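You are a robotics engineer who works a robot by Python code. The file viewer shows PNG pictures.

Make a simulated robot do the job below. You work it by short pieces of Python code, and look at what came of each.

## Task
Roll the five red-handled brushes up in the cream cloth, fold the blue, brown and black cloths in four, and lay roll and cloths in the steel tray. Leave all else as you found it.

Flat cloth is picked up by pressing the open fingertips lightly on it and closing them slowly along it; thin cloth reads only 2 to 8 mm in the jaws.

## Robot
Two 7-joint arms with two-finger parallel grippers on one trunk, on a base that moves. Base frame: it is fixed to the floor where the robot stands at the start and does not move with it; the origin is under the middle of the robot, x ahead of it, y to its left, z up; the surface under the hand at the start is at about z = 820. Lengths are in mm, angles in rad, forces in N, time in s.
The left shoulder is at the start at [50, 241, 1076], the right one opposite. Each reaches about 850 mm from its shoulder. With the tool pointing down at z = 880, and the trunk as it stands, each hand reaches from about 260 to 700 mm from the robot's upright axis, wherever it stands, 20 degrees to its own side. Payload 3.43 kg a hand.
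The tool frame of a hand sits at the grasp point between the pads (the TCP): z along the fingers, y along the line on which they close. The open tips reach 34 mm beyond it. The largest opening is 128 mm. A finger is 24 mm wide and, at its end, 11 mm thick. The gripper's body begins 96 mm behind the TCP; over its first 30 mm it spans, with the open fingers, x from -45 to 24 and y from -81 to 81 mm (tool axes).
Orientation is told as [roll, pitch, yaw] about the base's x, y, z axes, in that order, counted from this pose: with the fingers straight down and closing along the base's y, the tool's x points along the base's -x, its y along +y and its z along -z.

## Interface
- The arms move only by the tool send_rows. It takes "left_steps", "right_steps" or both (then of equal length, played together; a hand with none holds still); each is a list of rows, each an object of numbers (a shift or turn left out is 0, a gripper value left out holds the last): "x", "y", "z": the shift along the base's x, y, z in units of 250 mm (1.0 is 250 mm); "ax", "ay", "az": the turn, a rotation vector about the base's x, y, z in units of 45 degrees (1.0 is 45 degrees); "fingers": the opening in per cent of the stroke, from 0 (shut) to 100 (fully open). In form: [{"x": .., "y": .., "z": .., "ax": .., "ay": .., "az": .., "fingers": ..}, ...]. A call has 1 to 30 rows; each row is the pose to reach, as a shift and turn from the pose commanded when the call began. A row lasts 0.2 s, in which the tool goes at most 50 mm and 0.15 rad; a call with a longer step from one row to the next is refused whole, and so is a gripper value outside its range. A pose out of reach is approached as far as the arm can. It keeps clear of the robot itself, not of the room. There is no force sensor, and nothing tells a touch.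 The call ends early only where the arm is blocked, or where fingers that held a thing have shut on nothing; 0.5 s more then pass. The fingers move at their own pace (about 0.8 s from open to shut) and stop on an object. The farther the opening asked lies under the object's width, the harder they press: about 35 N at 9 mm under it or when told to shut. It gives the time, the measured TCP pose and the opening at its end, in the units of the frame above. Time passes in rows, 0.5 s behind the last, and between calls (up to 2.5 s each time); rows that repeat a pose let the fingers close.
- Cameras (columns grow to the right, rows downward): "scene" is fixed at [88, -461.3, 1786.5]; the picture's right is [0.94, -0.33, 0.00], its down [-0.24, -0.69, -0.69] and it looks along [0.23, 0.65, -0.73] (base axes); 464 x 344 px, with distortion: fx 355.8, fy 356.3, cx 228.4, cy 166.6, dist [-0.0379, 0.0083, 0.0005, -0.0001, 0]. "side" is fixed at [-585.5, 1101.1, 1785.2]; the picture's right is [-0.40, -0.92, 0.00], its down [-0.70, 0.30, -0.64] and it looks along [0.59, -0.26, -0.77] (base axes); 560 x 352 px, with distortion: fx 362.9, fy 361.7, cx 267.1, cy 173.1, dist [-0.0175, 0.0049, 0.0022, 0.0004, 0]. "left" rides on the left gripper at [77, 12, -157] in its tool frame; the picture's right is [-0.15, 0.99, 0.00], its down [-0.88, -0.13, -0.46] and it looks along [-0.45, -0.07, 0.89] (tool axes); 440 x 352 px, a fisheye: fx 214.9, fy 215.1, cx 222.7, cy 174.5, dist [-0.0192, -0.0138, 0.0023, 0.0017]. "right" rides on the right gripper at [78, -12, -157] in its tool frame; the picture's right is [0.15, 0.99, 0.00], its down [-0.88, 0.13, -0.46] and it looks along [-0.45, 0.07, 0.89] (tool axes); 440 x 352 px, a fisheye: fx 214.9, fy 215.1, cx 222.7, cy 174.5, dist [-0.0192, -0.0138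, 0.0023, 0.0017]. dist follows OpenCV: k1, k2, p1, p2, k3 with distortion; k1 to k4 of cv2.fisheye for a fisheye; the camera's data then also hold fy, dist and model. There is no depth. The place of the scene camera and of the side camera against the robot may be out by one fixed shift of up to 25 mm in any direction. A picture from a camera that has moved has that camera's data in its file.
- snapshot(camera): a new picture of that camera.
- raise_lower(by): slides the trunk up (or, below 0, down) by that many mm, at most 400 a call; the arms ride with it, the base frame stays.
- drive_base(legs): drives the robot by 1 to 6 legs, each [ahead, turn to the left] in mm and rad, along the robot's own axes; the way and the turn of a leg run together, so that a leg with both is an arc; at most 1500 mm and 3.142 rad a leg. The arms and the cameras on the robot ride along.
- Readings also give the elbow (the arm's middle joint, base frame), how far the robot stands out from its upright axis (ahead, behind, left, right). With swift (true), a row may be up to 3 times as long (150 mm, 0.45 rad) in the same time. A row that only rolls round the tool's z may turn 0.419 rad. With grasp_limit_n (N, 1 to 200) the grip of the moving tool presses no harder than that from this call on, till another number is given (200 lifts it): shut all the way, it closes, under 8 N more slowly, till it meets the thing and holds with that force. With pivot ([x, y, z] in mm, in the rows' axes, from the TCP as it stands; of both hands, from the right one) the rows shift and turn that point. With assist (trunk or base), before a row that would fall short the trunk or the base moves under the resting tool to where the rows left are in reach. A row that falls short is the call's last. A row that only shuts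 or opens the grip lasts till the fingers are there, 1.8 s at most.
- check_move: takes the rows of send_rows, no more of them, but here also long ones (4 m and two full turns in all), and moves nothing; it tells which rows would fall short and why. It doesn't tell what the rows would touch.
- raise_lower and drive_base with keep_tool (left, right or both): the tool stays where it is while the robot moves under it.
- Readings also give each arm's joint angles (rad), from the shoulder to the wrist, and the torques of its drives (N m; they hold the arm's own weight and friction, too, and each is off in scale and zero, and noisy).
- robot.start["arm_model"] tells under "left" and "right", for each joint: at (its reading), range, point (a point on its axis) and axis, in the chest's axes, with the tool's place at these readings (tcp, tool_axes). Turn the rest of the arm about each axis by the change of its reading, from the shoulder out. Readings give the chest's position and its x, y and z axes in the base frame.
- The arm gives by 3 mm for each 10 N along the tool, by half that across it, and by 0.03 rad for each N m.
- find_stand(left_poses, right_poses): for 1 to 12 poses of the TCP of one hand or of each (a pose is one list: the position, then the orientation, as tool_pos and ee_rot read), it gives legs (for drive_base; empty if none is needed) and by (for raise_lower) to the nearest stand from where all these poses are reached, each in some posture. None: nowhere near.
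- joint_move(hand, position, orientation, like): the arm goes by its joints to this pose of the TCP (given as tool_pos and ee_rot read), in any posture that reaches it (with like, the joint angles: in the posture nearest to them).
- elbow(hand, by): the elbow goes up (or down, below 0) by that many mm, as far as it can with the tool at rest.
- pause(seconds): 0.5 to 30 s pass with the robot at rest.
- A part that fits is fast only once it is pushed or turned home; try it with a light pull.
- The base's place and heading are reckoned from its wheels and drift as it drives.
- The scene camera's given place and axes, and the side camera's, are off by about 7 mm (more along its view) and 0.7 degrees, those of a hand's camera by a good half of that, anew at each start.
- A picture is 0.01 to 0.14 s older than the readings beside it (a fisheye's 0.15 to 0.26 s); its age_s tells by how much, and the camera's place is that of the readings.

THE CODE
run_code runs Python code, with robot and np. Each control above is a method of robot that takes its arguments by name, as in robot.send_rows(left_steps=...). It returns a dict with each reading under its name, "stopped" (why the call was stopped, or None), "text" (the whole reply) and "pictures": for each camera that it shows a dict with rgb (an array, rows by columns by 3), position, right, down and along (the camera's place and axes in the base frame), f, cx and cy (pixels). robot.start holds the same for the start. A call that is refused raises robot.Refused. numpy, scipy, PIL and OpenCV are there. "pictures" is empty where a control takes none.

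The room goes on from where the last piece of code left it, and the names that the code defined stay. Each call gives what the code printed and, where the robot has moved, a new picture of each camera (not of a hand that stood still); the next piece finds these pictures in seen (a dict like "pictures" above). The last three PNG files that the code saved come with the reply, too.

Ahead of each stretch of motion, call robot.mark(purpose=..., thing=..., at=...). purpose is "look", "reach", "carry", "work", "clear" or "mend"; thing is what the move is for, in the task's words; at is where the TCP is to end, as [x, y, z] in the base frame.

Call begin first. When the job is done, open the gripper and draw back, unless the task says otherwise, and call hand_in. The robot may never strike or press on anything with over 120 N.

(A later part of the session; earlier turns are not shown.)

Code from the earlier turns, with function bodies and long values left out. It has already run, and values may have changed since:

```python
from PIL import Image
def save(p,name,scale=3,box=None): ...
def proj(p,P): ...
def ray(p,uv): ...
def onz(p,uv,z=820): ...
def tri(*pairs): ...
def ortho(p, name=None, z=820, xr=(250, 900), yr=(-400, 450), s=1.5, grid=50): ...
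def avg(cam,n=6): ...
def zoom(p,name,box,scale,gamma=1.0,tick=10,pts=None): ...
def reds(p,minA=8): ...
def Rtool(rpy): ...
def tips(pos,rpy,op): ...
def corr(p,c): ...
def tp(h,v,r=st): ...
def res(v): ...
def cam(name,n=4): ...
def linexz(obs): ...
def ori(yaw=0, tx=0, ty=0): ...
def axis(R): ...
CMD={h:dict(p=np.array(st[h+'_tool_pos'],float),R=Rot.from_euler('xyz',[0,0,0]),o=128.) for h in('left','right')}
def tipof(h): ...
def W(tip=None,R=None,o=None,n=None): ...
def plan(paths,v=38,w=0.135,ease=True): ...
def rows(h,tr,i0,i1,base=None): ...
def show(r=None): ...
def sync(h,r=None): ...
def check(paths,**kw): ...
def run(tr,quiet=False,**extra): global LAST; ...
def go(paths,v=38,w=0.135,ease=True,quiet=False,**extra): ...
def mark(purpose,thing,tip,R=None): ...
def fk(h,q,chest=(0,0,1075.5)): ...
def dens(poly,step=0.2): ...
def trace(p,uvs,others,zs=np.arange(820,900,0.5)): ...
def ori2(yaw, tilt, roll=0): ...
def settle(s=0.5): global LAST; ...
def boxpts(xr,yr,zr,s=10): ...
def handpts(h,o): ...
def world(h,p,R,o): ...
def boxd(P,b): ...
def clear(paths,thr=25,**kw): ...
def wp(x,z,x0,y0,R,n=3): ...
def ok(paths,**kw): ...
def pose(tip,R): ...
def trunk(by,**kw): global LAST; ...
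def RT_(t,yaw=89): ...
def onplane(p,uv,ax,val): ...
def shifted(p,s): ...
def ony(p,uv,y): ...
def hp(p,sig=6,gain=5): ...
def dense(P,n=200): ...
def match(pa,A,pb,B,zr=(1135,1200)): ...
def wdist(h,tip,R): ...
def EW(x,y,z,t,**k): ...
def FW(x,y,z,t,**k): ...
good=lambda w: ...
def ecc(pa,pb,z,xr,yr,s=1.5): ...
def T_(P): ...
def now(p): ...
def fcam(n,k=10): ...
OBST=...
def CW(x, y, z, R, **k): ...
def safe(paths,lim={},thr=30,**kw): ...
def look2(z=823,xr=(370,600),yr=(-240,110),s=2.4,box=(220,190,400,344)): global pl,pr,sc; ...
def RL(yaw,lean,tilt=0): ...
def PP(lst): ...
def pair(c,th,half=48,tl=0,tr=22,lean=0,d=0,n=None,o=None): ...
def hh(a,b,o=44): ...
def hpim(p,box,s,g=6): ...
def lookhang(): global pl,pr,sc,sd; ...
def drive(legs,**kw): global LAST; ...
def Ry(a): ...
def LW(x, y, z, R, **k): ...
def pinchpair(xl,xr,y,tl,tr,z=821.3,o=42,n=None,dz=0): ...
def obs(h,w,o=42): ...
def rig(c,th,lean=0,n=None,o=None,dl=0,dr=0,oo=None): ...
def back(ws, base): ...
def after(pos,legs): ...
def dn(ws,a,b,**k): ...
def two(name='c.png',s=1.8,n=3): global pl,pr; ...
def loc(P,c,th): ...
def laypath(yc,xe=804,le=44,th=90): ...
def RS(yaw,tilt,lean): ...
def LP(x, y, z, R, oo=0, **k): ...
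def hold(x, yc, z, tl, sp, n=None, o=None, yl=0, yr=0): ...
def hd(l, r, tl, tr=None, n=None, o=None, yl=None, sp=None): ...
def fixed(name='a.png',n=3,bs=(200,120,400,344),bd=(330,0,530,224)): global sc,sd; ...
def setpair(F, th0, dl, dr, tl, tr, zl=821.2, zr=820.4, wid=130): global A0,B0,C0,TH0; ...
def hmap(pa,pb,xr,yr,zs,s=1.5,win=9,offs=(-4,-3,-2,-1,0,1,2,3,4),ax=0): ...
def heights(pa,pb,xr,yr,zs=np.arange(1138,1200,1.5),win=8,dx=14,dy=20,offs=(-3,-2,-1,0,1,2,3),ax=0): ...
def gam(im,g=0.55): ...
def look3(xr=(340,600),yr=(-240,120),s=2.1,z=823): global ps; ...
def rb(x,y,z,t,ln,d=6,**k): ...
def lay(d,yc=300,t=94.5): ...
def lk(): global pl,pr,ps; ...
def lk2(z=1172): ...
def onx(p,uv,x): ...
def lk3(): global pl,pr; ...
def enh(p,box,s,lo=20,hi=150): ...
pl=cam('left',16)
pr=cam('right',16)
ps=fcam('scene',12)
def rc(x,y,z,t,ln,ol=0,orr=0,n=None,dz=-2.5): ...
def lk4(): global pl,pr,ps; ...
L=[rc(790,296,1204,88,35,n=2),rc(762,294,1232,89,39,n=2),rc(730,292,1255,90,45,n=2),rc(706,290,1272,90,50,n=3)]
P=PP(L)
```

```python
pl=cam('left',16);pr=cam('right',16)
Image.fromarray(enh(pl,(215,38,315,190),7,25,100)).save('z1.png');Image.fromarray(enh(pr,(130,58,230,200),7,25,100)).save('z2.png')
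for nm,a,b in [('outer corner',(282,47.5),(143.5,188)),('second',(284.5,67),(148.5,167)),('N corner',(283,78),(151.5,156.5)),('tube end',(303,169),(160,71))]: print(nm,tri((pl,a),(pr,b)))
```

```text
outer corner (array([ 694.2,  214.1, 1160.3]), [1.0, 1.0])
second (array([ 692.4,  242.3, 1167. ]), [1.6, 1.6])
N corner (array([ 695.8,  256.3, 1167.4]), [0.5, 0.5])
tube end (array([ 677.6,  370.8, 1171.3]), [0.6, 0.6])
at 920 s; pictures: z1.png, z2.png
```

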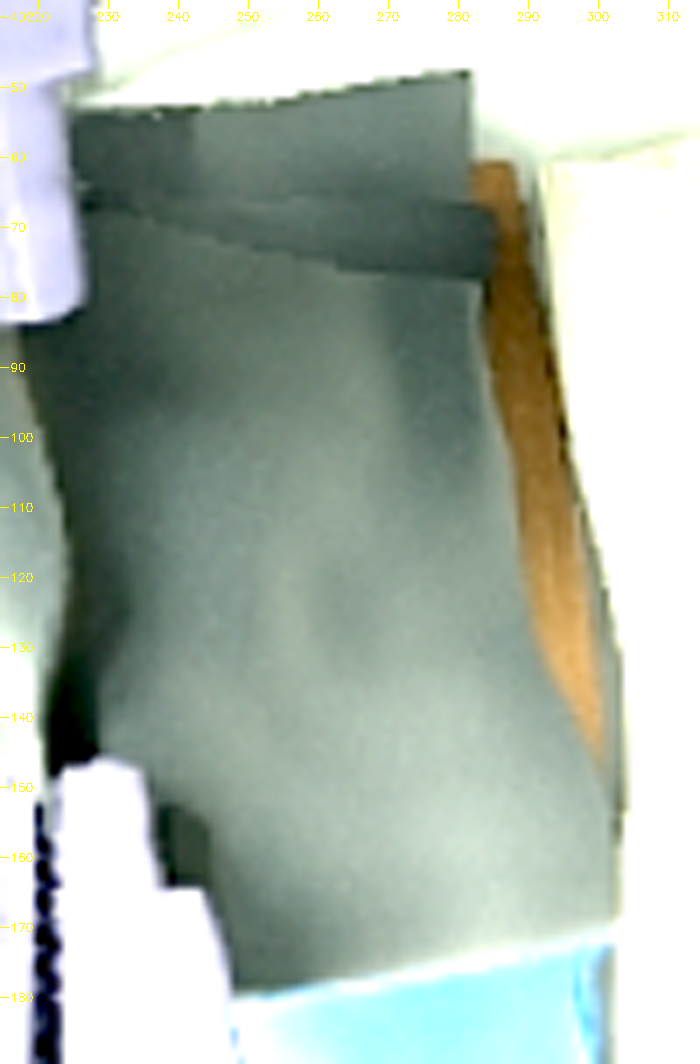

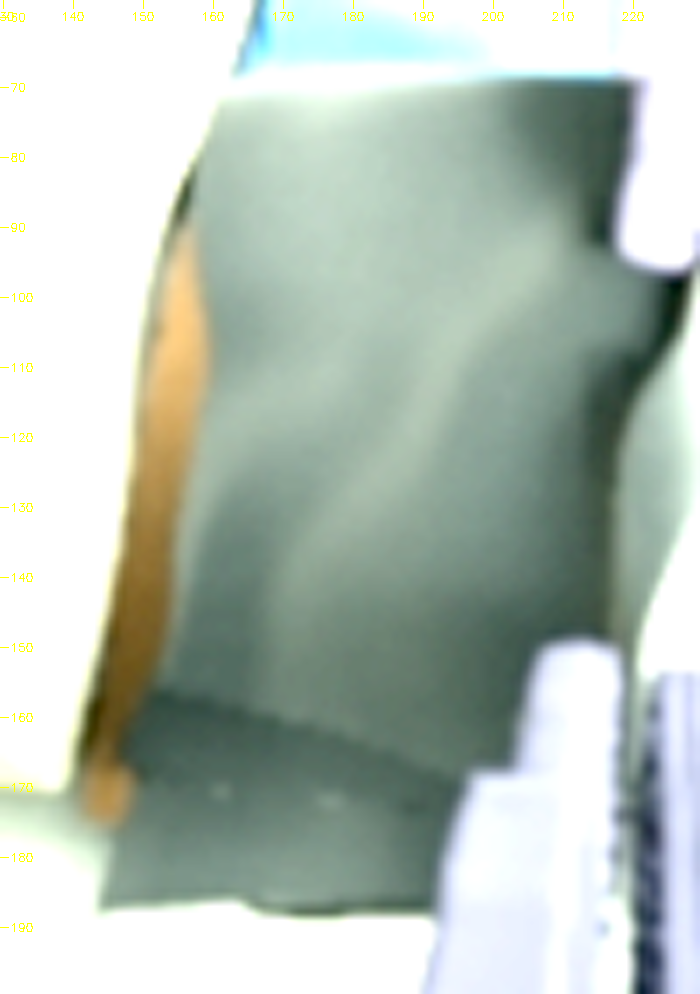

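```python
L=[rc(706,290,1303,90,50,n=3)]
P=PP(L);safe(P,thr=30,v=28)
mark('mend','black cloth',L[-1][0]['tip'],L[-1][0]['R'])
go(P,v=28)
pl=cam('left',16);pr=cam('right',16);ps=fcam('scene',8)
Image.fromarray(enh(pl,(200,30,330,195),6.5,20,110)).save('z1.png');Image.fromarray(enh(pr,(115,55,245,205),6.5,20,110)).save('z2.png')
```

```text
clearance {'hands': (27.0, 2)} of 3
3 rows: every row is in reach
left tip [ 704.4  336.5 1303.9] err [-0.8 -0.6  0.4] [0.2 0.2 0. ] open 2.0 elb [261.0, 526.0, 1360.0] q [ 2.25  0.91 -1.72  1.62 -1.41  1.1  -1.06] tau [13.2 -3.7  6.3 -2.8 -0.3 -0.9  0.1]
right tip [ 701.4  254.3 1304.5] err [ 0.1 -0.7  0.3] [0.  0.3 0.1] open 4.2 elb [498.0, -165.0, 1384.0] q [ 2.08  0.09 -1.47  1.39 -1.88  1.21 -0.19] tau [14.4  3.2  6.2 -2.5 -0.8 -0.4  0. ]
t 920.6 chest [137.4, 22.6, 1232.3] stopped None
at 922 s; pictures: scene, right, left, side, z1.png, z2.png
```

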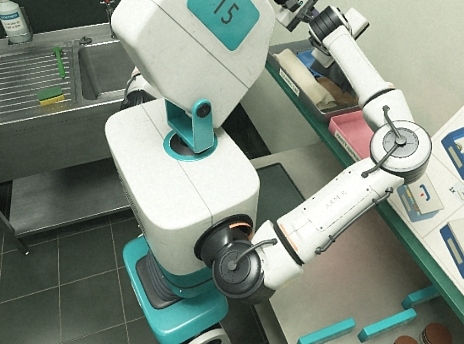

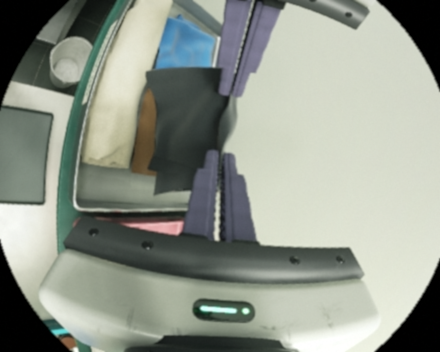

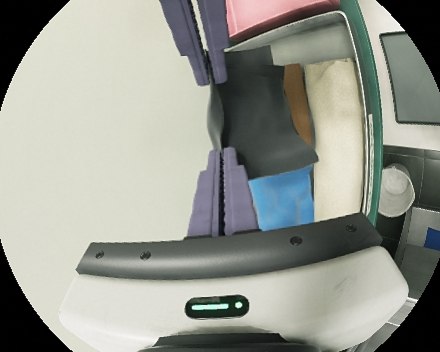

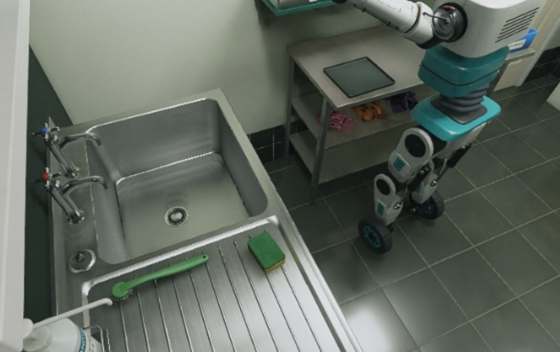

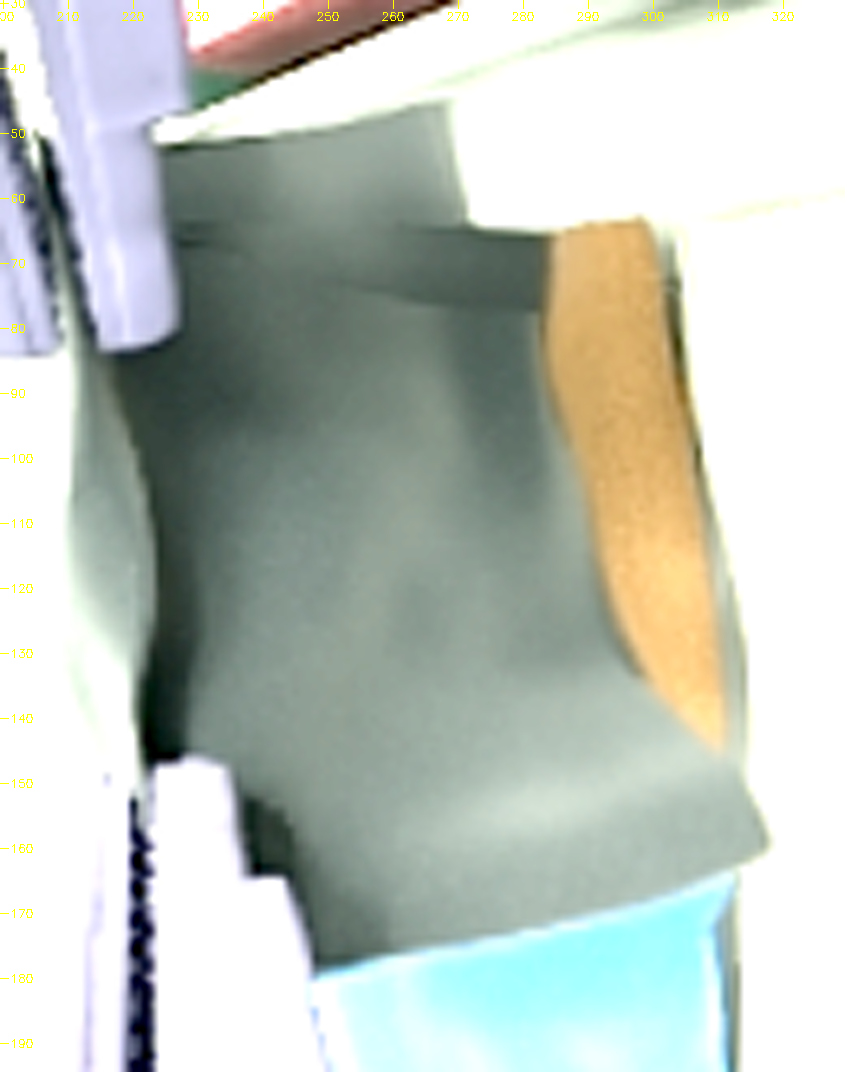

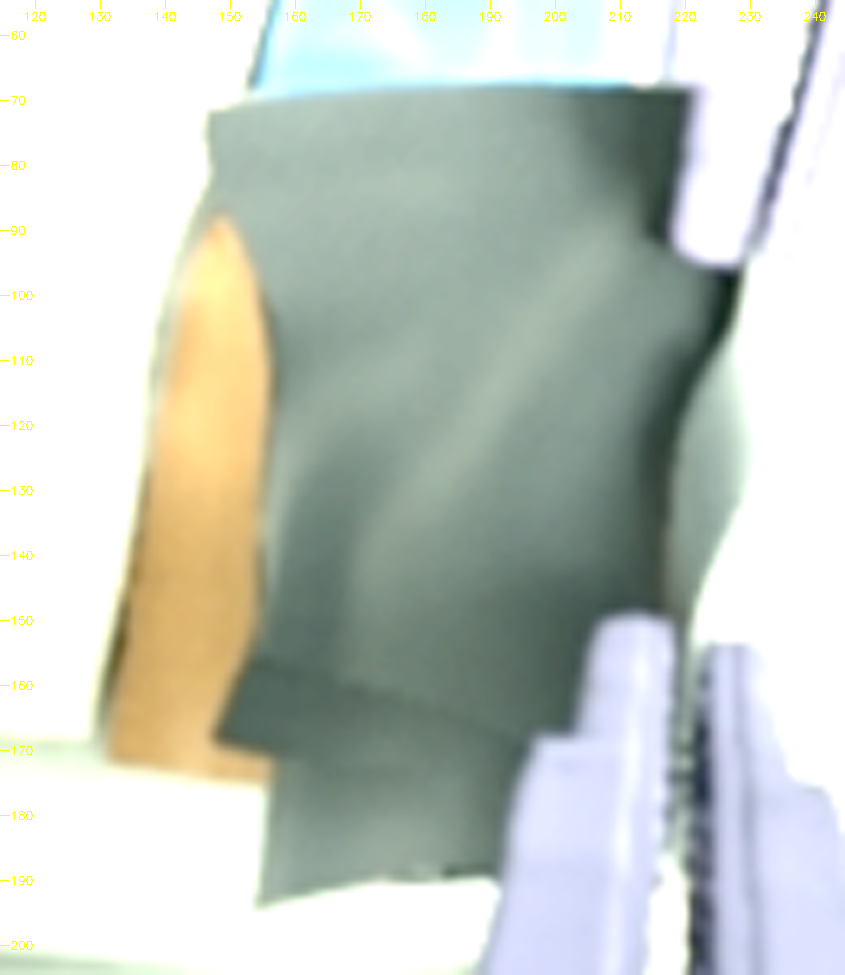

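```python
for nm,a,b in [('W corner',(268,45),(154,194)),('N-B',(284.5,66),(147.5,168.5)),('N-T',(283,77.5),(153,156)),('tube end',(318,159.5),(146.5,72)),('N mid',(293,124),(156.5,110)),('W hem top',(226,51.5),(192,190)),('N hem top',(227,66),(195,170))]: print(nm,tri((pl,a),(pr,b)))
zoom(ps,'a.png',(300,40,400,120),9,gamma=0.5);
```

```text
W corner (array([ 709.7,  207.1, 1197.3]), [0.2, 0.2])
N-B (array([ 695.7,  239.6, 1191.7]), [1.2, 1.2])
N-T (array([ 693.3,  256.2, 1203.2]), [1.4, 1.4])
tube end (array([ 650.9,  353.6, 1212.9]), [1.3, 1.3])
N mid (array([ 684.9,  314.5, 1205.7]), [0.4, 0.4])
W hem top (array([ 715.3,  222.3, 1264.5]), [2.5, 2.5])
N hem top (array([ 700.2,  244.5, 1279.6]), [2.8, 2.8])
at 922 s; pictures: a.png
```

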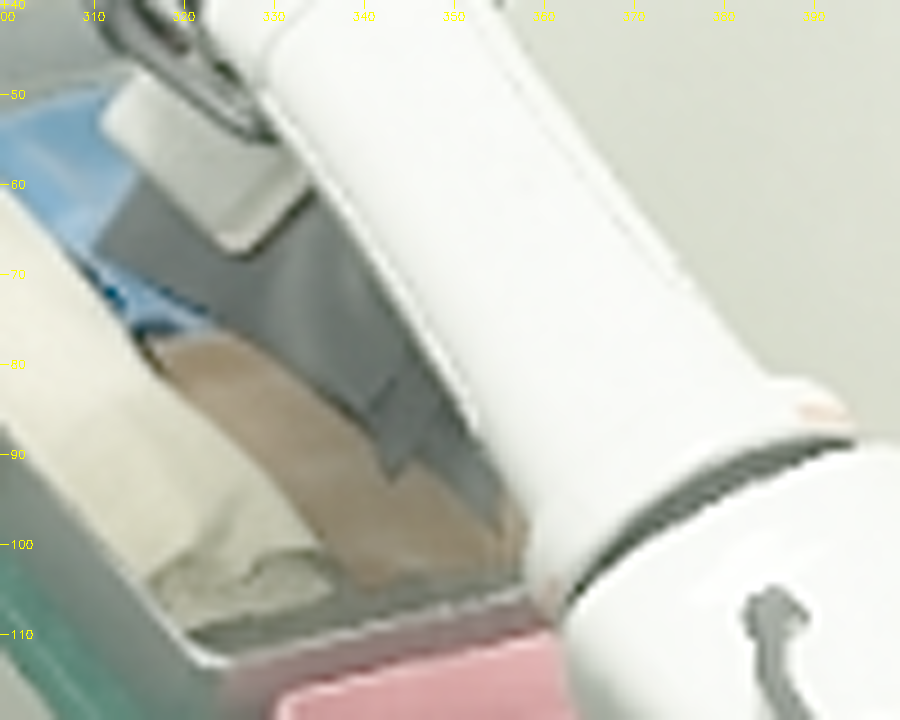

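```python
yc=307
L=[rc(697,yc-3,1283,90,50,n=2),rc(695,yc,1264,90,50,n=2),rc(698,yc,1247,90,50,n=2),rc(705,yc,1236,90,48,n=2),rc(727,yc,1229,90,44,n=2),rc(756,yc-1,1214,90,38,n=2),rc(781,yc-2,1194,90,34,n=2),rc(793,yc-2,1182,90,33,n=2),rc(798,yc-2,1178,90,33,n=2)]
P=PP(L);safe(P,thr=30,v=28,lim={'brown':2,'wall':7,'tb':7})
mark('mend','black cloth',L[-1][0]['tip'],L[-1][0]['R'])
go(P,v=28)
lk4()
a=ortho(pl,None,z=1160,xr=(660,860),yr=(190,410),s=3.4);b=ortho(pr,None,z=1160,xr=(660,860),yr=(190,410),s=3.4)
Image.fromarray(gam(np.hstack([a,b]),0.6)).save('o1.png')
```

```text
clearance {'hands': (26.9, 12), 'left-shelf': (25.9, 17), 'left-floor': (25.9, 17), 'left-brown': (14.9, 17), 'right-shelf': (24.7, 17), 'right-pink': (25.5, 17), 'right-floor': (24.7, 17), 'right-brown': (13.7, 17)} of 18
18 rows: every row is in reach
left tip [ 797.   352.1 1178.9] err [-0.6  0.1  0. ] [ 0.1 -0.3 -0.1] open 2.0 elb [364.0, 462.0, 1334.0] q [ 1.97  0.57 -1.75  1.02 -1.26  1.17 -1.37] tau [18.1 -1.5  5.6 -1.6  0.  -0.7  0.1]
right tip [ 795.1  270.  1180.9] err [0.2 0.  0.4] [ 0.3 -0.  -0.2] open 4.2 elb [516.0, -111.0, 1310.0] q [ 1.82 -0.07 -1.48  0.82 -1.68  1.08 -0.58] tau [17.6  1.3  5.2 -0.9 -0.1 -0.6  0. ]
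t 926.4 chest [137.4, 22.6, 1232.3] stopped None
at 926 s; pictures: scene, right, left, side, z1.png, a.png, o1.png
```

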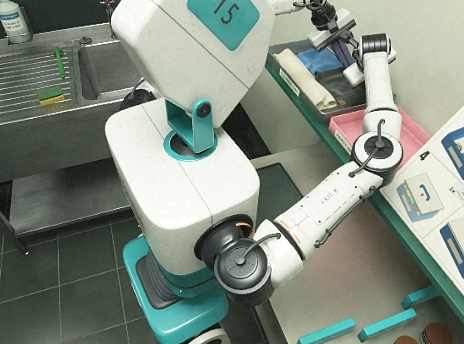

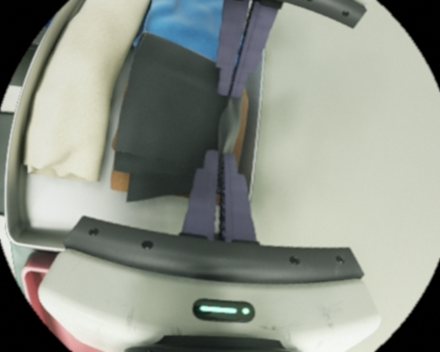

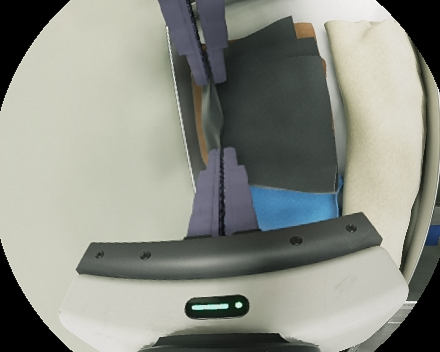

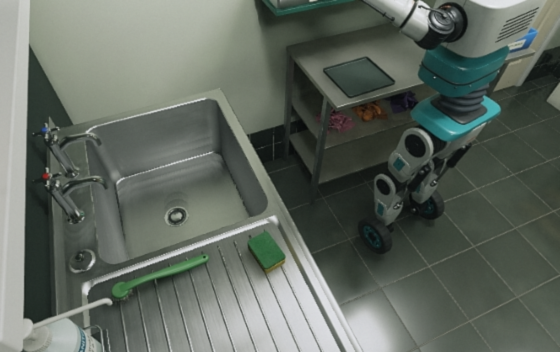

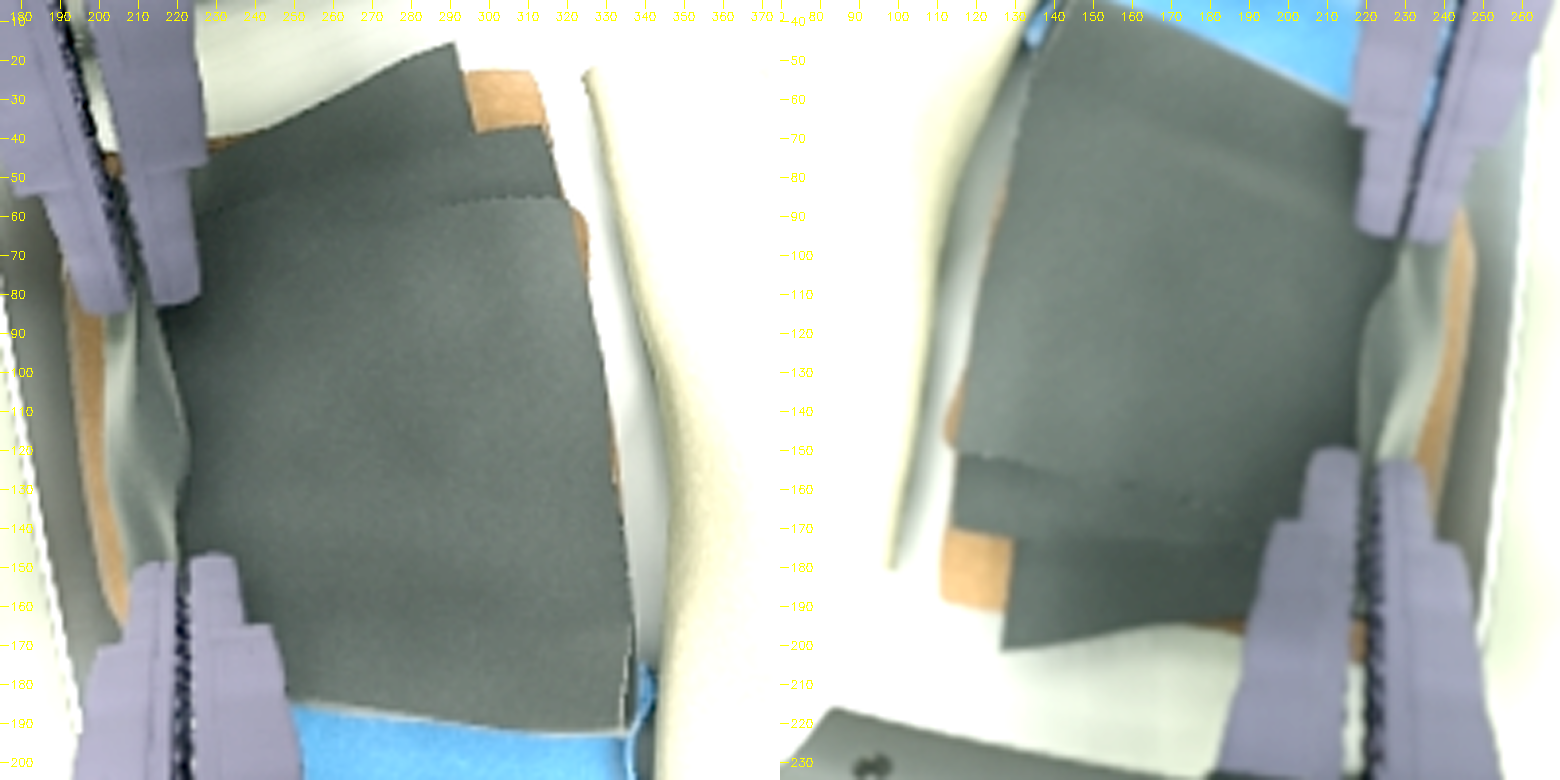

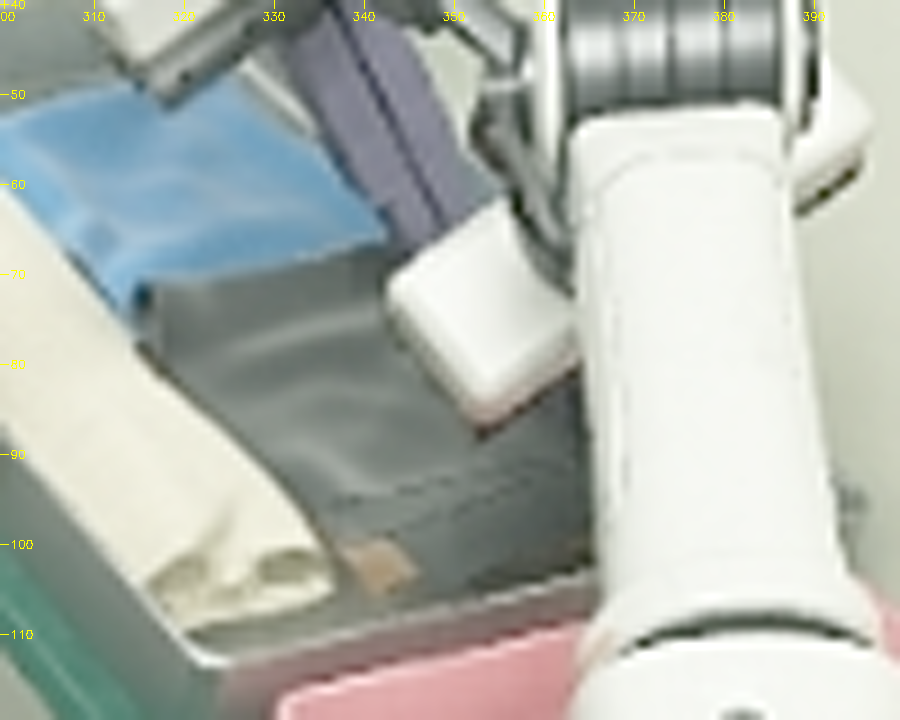

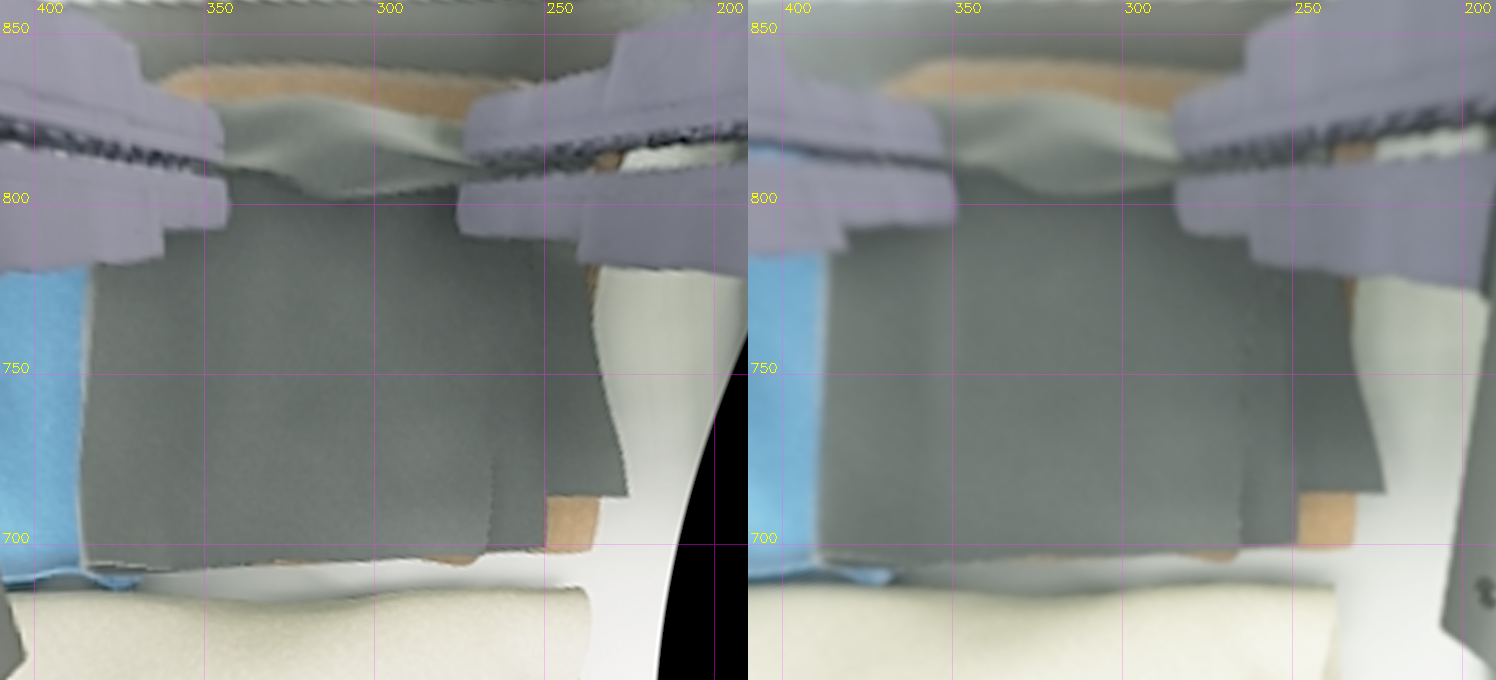

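```python
Rq=CMD['right']['R'];Lq=CMD['left']['R']
a0=rc(798,yc-2,1178,90,33,18,18,n=1);a1=rc(800,yc-2,1184,90,33,26,26,n=2);a2=rc(783,yc+2,1216,90,33,30,30,n=2)
c1=LP(738,281,1178,Rq,oo=32,o=32,n=3);c2=LP(747,281,1156.5,Rq,oo=32,o=32,n=3)
l1=W((752,392,1232),Lq,o=45,n=3);l2=W((735,405,1250),Lq,o=60,n=3)
L=[a0,a1,a2,(l1,c1),(l2,c2)];print(np.round(c2['tip']))
OBST['brown']=((692,835),(222,370),(1143,1150))
P=PP(L);safe(P,thr=30,v=28,lim={'brown':2,'wall':7,'tb':7})
mark('mend','black cloth',c2['tip'],Rq)
go(P,v=28)
def lk5(z=1160):
    global pl,pr,ps
    pl=cam('left',12);pr=cam('right',12);ps=fcam('scene',8)
    zoom(ps,'a.png',(300,40,400,120),9,gamma=0.6)
    a=ortho(pl,None,z=z,xr=(660,860),yr=(190,410),s=3.4);b=ortho(pr,None,z=z,xr=(660,860),yr=(190,410),s=3.4)
    f=lambda im:(np.clip((im.astype(float)-20)/130,0,1)**0.7*255).astype(np.uint8)
    Image.fromarray(f(np.hstack([a,b]))).save('o1.png')
lk5()
```

```text
[ 767.  292. 1176.]
clearance {'hands': (26.9, 0), 'left-shelf': (21.0, 0), 'left-wall': (24.1, 2), 'left-tb': (21.6, 1), 'left-floor': (21.0, 0), 'left-brown': (16.0, 0), 'right-shelf': (11.5, 10), 'right-pink': (25.5, 0), 'right-wall': (25.0, 2), 'right-tb': (21.9, 1), 'right-tr': (26.2, 10), 'right-floor': (11.5, 10), 'right-brown': (6.5, 10)} of 11
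11 rows: every row is in reach
left tip [ 734.5  404.2 1250. ] err [-0.5 -0.7  0. ] [-0.1 -0.1 -0.1] open 60.0 elb [314.0, 495.0, 1358.0] q [ 2.13  0.73 -1.74  1.1  -1.21  1.34 -1.42] tau [16.  -3.3  5.7 -1.9  0.1 -0.6  0.1]
right tip [ 766.7  291.6 1176.3] err [ 0.2 -0.   0.3] [-0.   0.1  0.2] open 30.2 elb [512.0, -103.0, 1313.0] q [ 1.83 -0.1  -1.5   0.89 -1.7   1.09 -0.48] tau [16.7  2.4  5.2 -1.1 -0.2 -0.7  0. ]
t 929.5 chest [137.4, 22.6, 1231.2] stopped None
at 930 s; pictures: scene, right, left, side, a.png, o1.png
```

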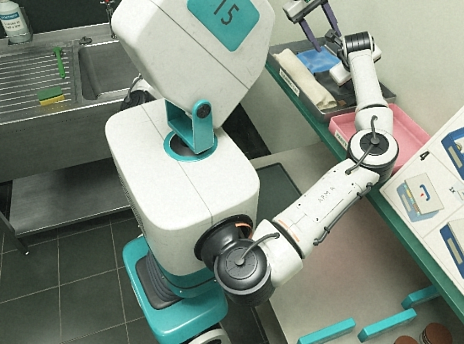

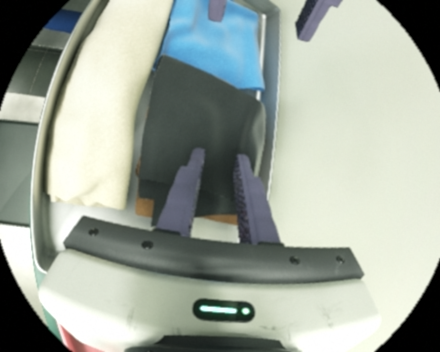

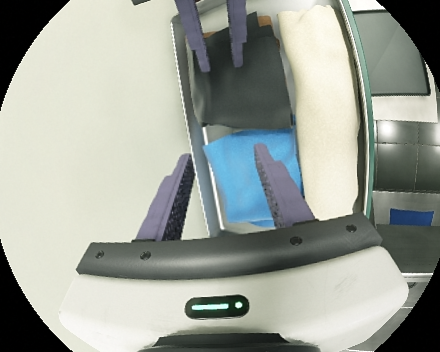

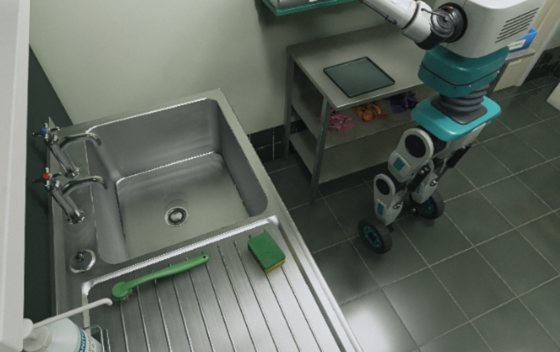

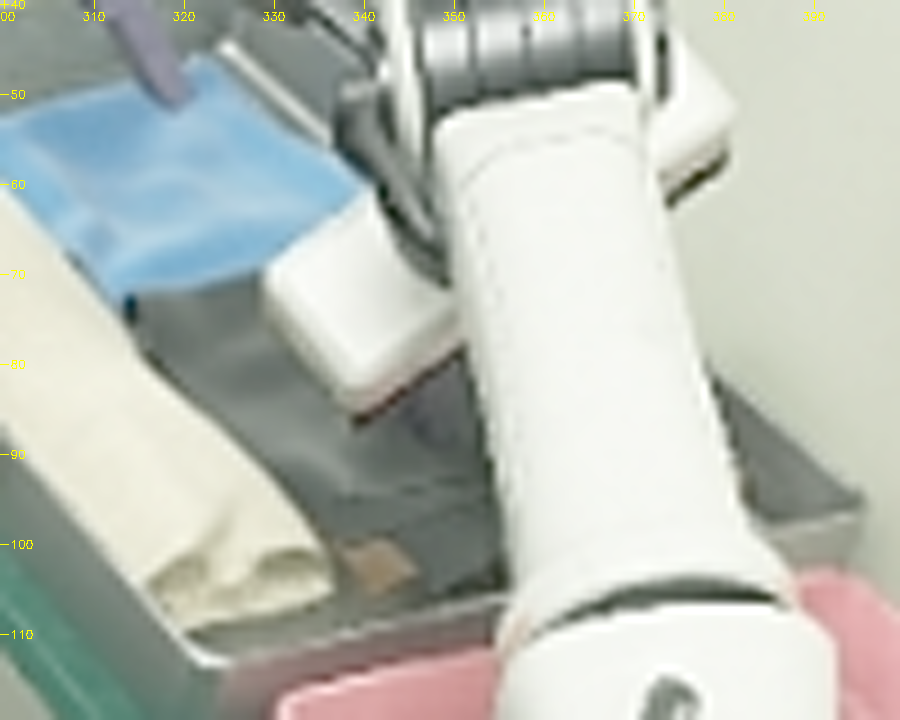

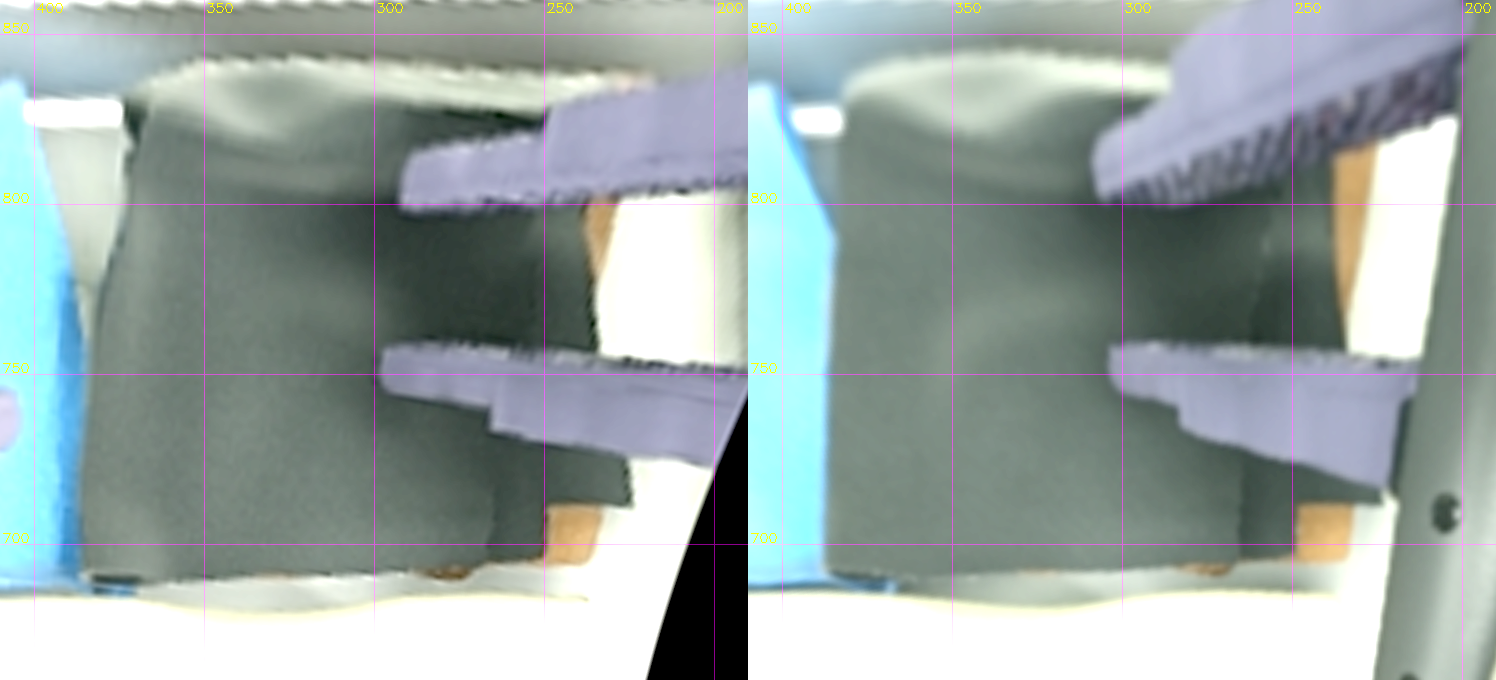

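```python
c3=LP(747,271,1156.0,Rq,oo=32,o=32,n=3)
P={'right':[c3]};safe(P,thr=15,lim={'brown':2})
mark('mend','black cloth',c3['tip'],Rq)
go(P);lk5()
```

```text
clearance {'hands': (85.8, 0), 'right-shelf': (11.0, 2), 'right-floor': (11.0, 2), 'right-brown': (6.0, 2)} of 3
3 rows: every row is in reach
left tip [ 734.5  404.5 1249.9] err [-0.5 -0.4 -0.1] [-0.1 -0.1 -0.1] open 60.0 elb [314.0, 495.0, 1358.0] q [ 2.13  0.73 -1.74  1.1  -1.21  1.34 -1.42] tau [15.7 -3.   5.6 -1.9  0.2 -0.6  0.1]
right tip [ 766.4  281.4 1176.2] err [-0.2 -0.2  0.6] [ 0.  -0.   0.1] open 30.2 elb [516.0, -116.0, 1313.0] q [ 1.83 -0.05 -1.5   0.95 -1.7   1.09 -0.46] tau [17.3  2.2  5.5 -0.9 -0.2 -0.5  0. ]
t 930.6 chest [137.4, 22.7, 1231.1] stopped None
at 931 s; pictures: scene, right, side, a.png, o1.png
```

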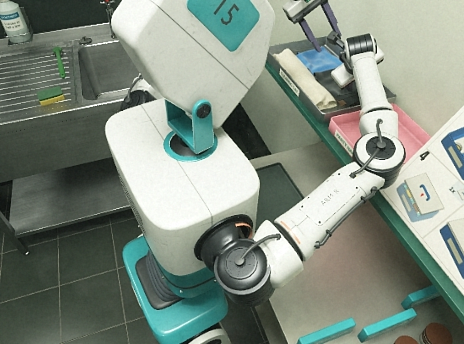

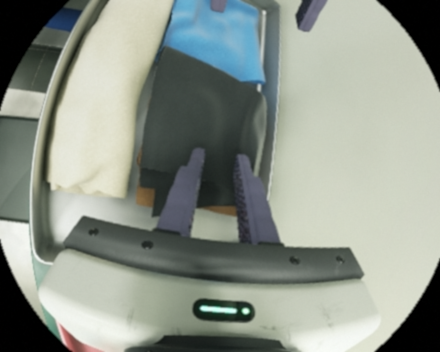

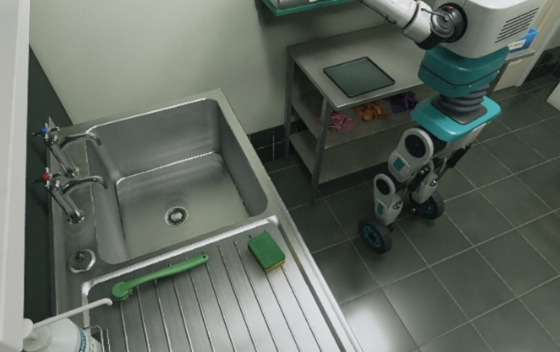

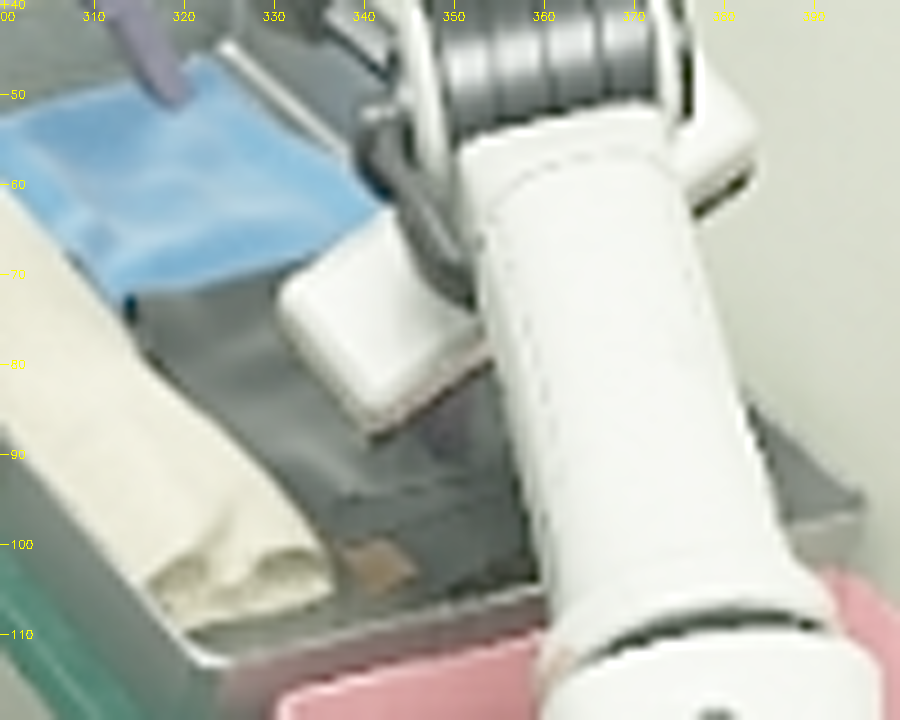

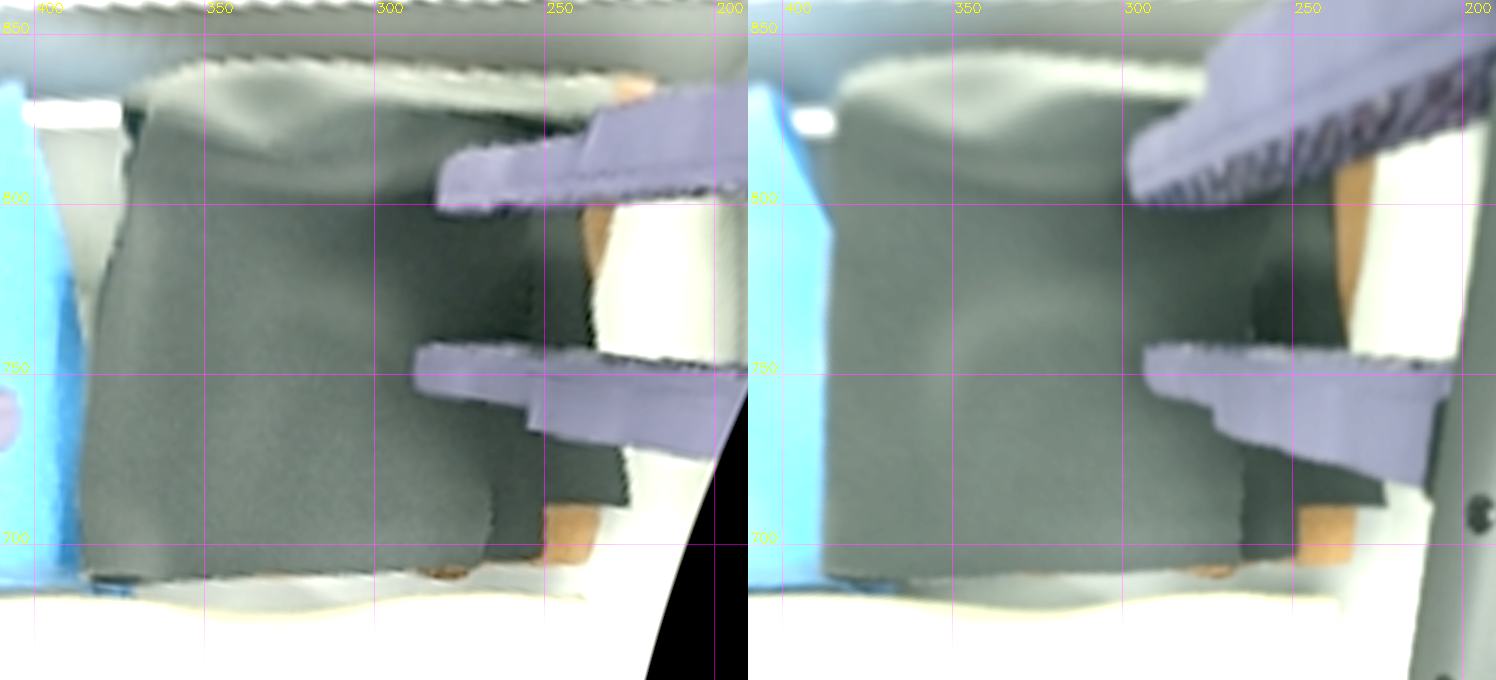

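```python
P={'right':[LP(746,284,1158,Rq,oo=32,o=32,n=2),LP(746,284,1153.2,Rq,oo=32,o=32,n=2),LP(746,275,1153.0,Rq,oo=32,o=32,n=3)]};safe(P,thr=15,lim={'brown':2,'shelf':6,'floor':6})
mark('mend','black cloth',P['right'][-1]['tip'],Rq)
go(P);lk5()
```

```text
clearance {'hands': (79.5, 1), 'right-shelf': (8.0, 5), 'right-floor': (8.0, 5), 'right-brown': (3.0, 5)} of 7
7 rows: every row is in reach
left tip [ 734.5  404.5 1249.9] err [-0.5 -0.4 -0.1] [-0.1 -0.1 -0.1] open 60.0 elb [314.0, 495.0, 1358.0] q [ 2.13  0.73 -1.74  1.1  -1.21  1.34 -1.42] tau [15.6 -3.3  5.7 -1.8  0.1 -0.6  0.1]
right tip [ 765.5  285.1 1173.4] err [-0.1 -0.4  0.8] [ 0. -0.  0.] open 30.2 elb [515.0, -112.0, 1312.0] q [ 1.83 -0.06 -1.5   0.94 -1.71  1.09 -0.46] tau [16.8  1.8  5.5 -1.2 -0.2 -0.6 -0. ]
t 932.3 chest [137.4, 22.7, 1231.2] stopped None
at 932 s; pictures: scene, right, side, a.png, o1.png
```

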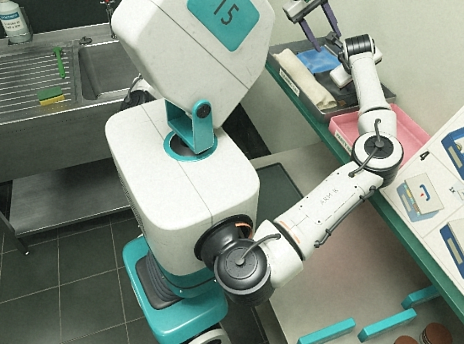

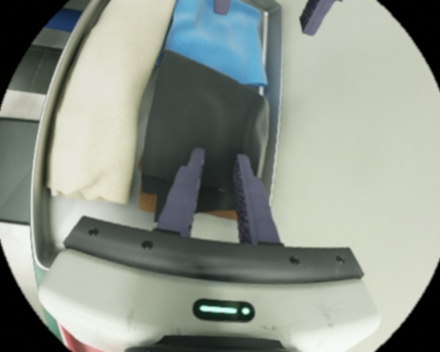

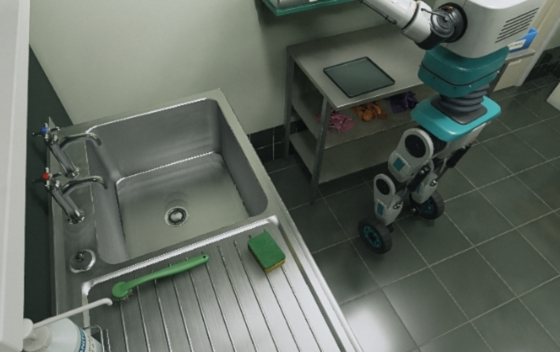

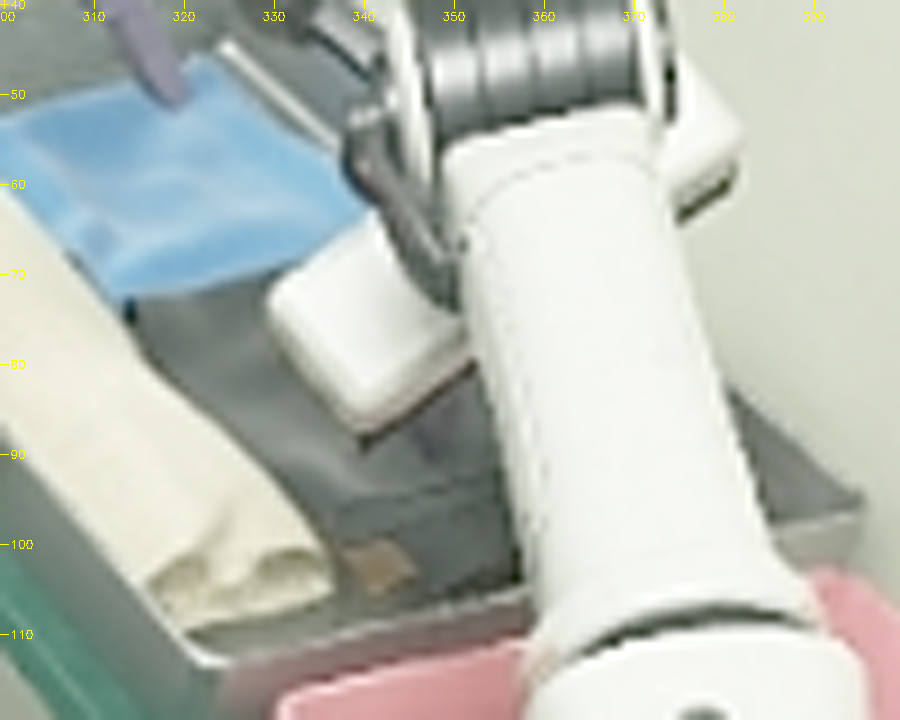

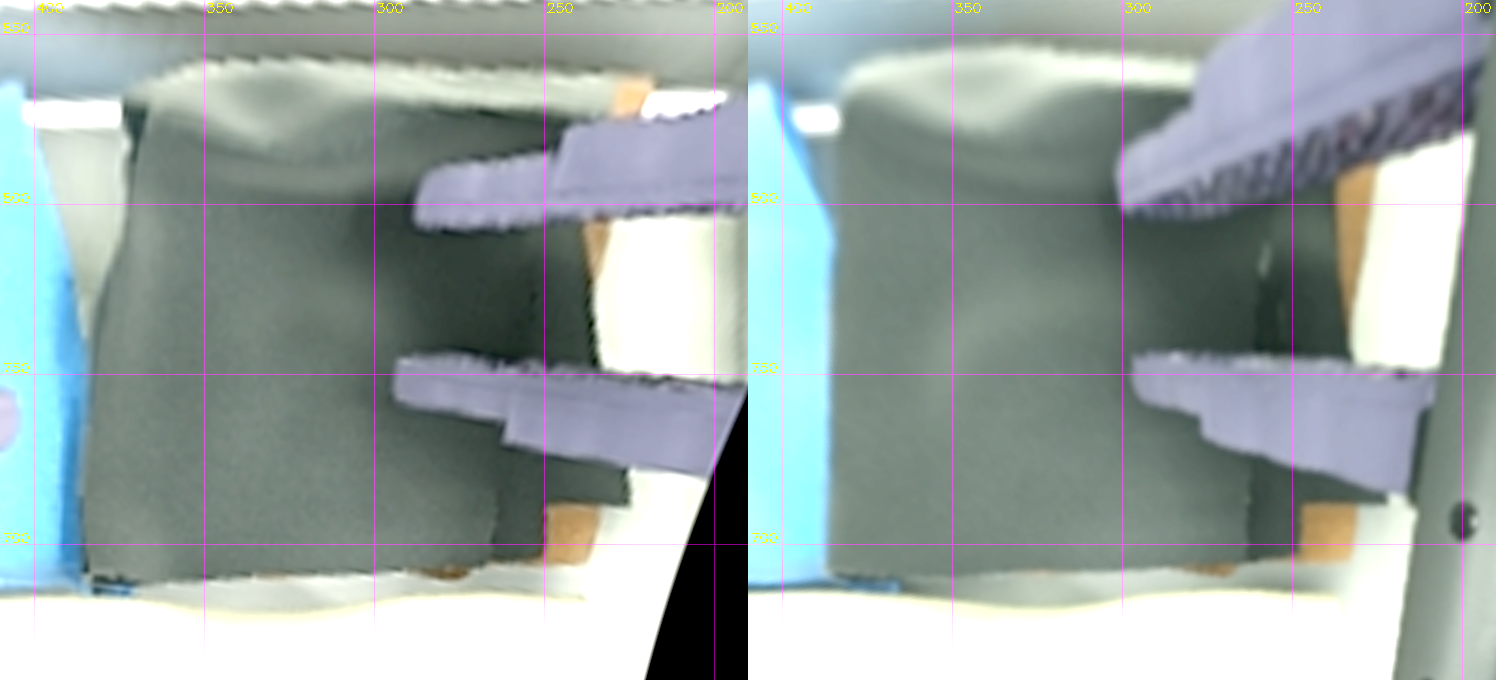

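```python
P={'right':[LP(746,274,1151.8,Rq,oo=32,o=32,n=1),LP(746,264,1151.6,Rq,oo=32,o=32,n=4)]};safe(P,thr=15,lim={'brown':0,'shelf':5,'floor':5})
mark('mend','black cloth',P['right'][-1]['tip'],Rq)
go(P);lk5()
```

```text
clearance {'hands': (90.8, 0), 'right-shelf': (6.6, 4), 'right-floor': (6.6, 4), 'right-brown': (1.6, 4)} of 5
5 rows: every row is in reach
left tip [ 734.5  404.5 1250. ] err [-0.5 -0.4  0. ] [-0.1 -0.1 -0.1] open 60.0 elb [314.0, 495.0, 1358.0] q [ 2.13  0.73 -1.74  1.1  -1.21  1.34 -1.42] tau [15.7 -3.4  5.6 -1.8  0.2 -0.6  0.1]
right tip [ 765.8  274.5 1172.1] err [ 0.2 -0.1  0.9] [ 0.2 -0.1  0.1] open 33.1 elb [519.0, -125.0, 1311.0] q [ 1.83 -0.02 -1.51  1.   -1.72  1.09 -0.44] tau [16.3  1.6  5.5 -1.3 -0.2 -0.5 -0. ]
t 934.0 chest [137.3, 22.7, 1231.2] stopped None
at 934 s; pictures: scene, right, side, a.png, o1.png
```

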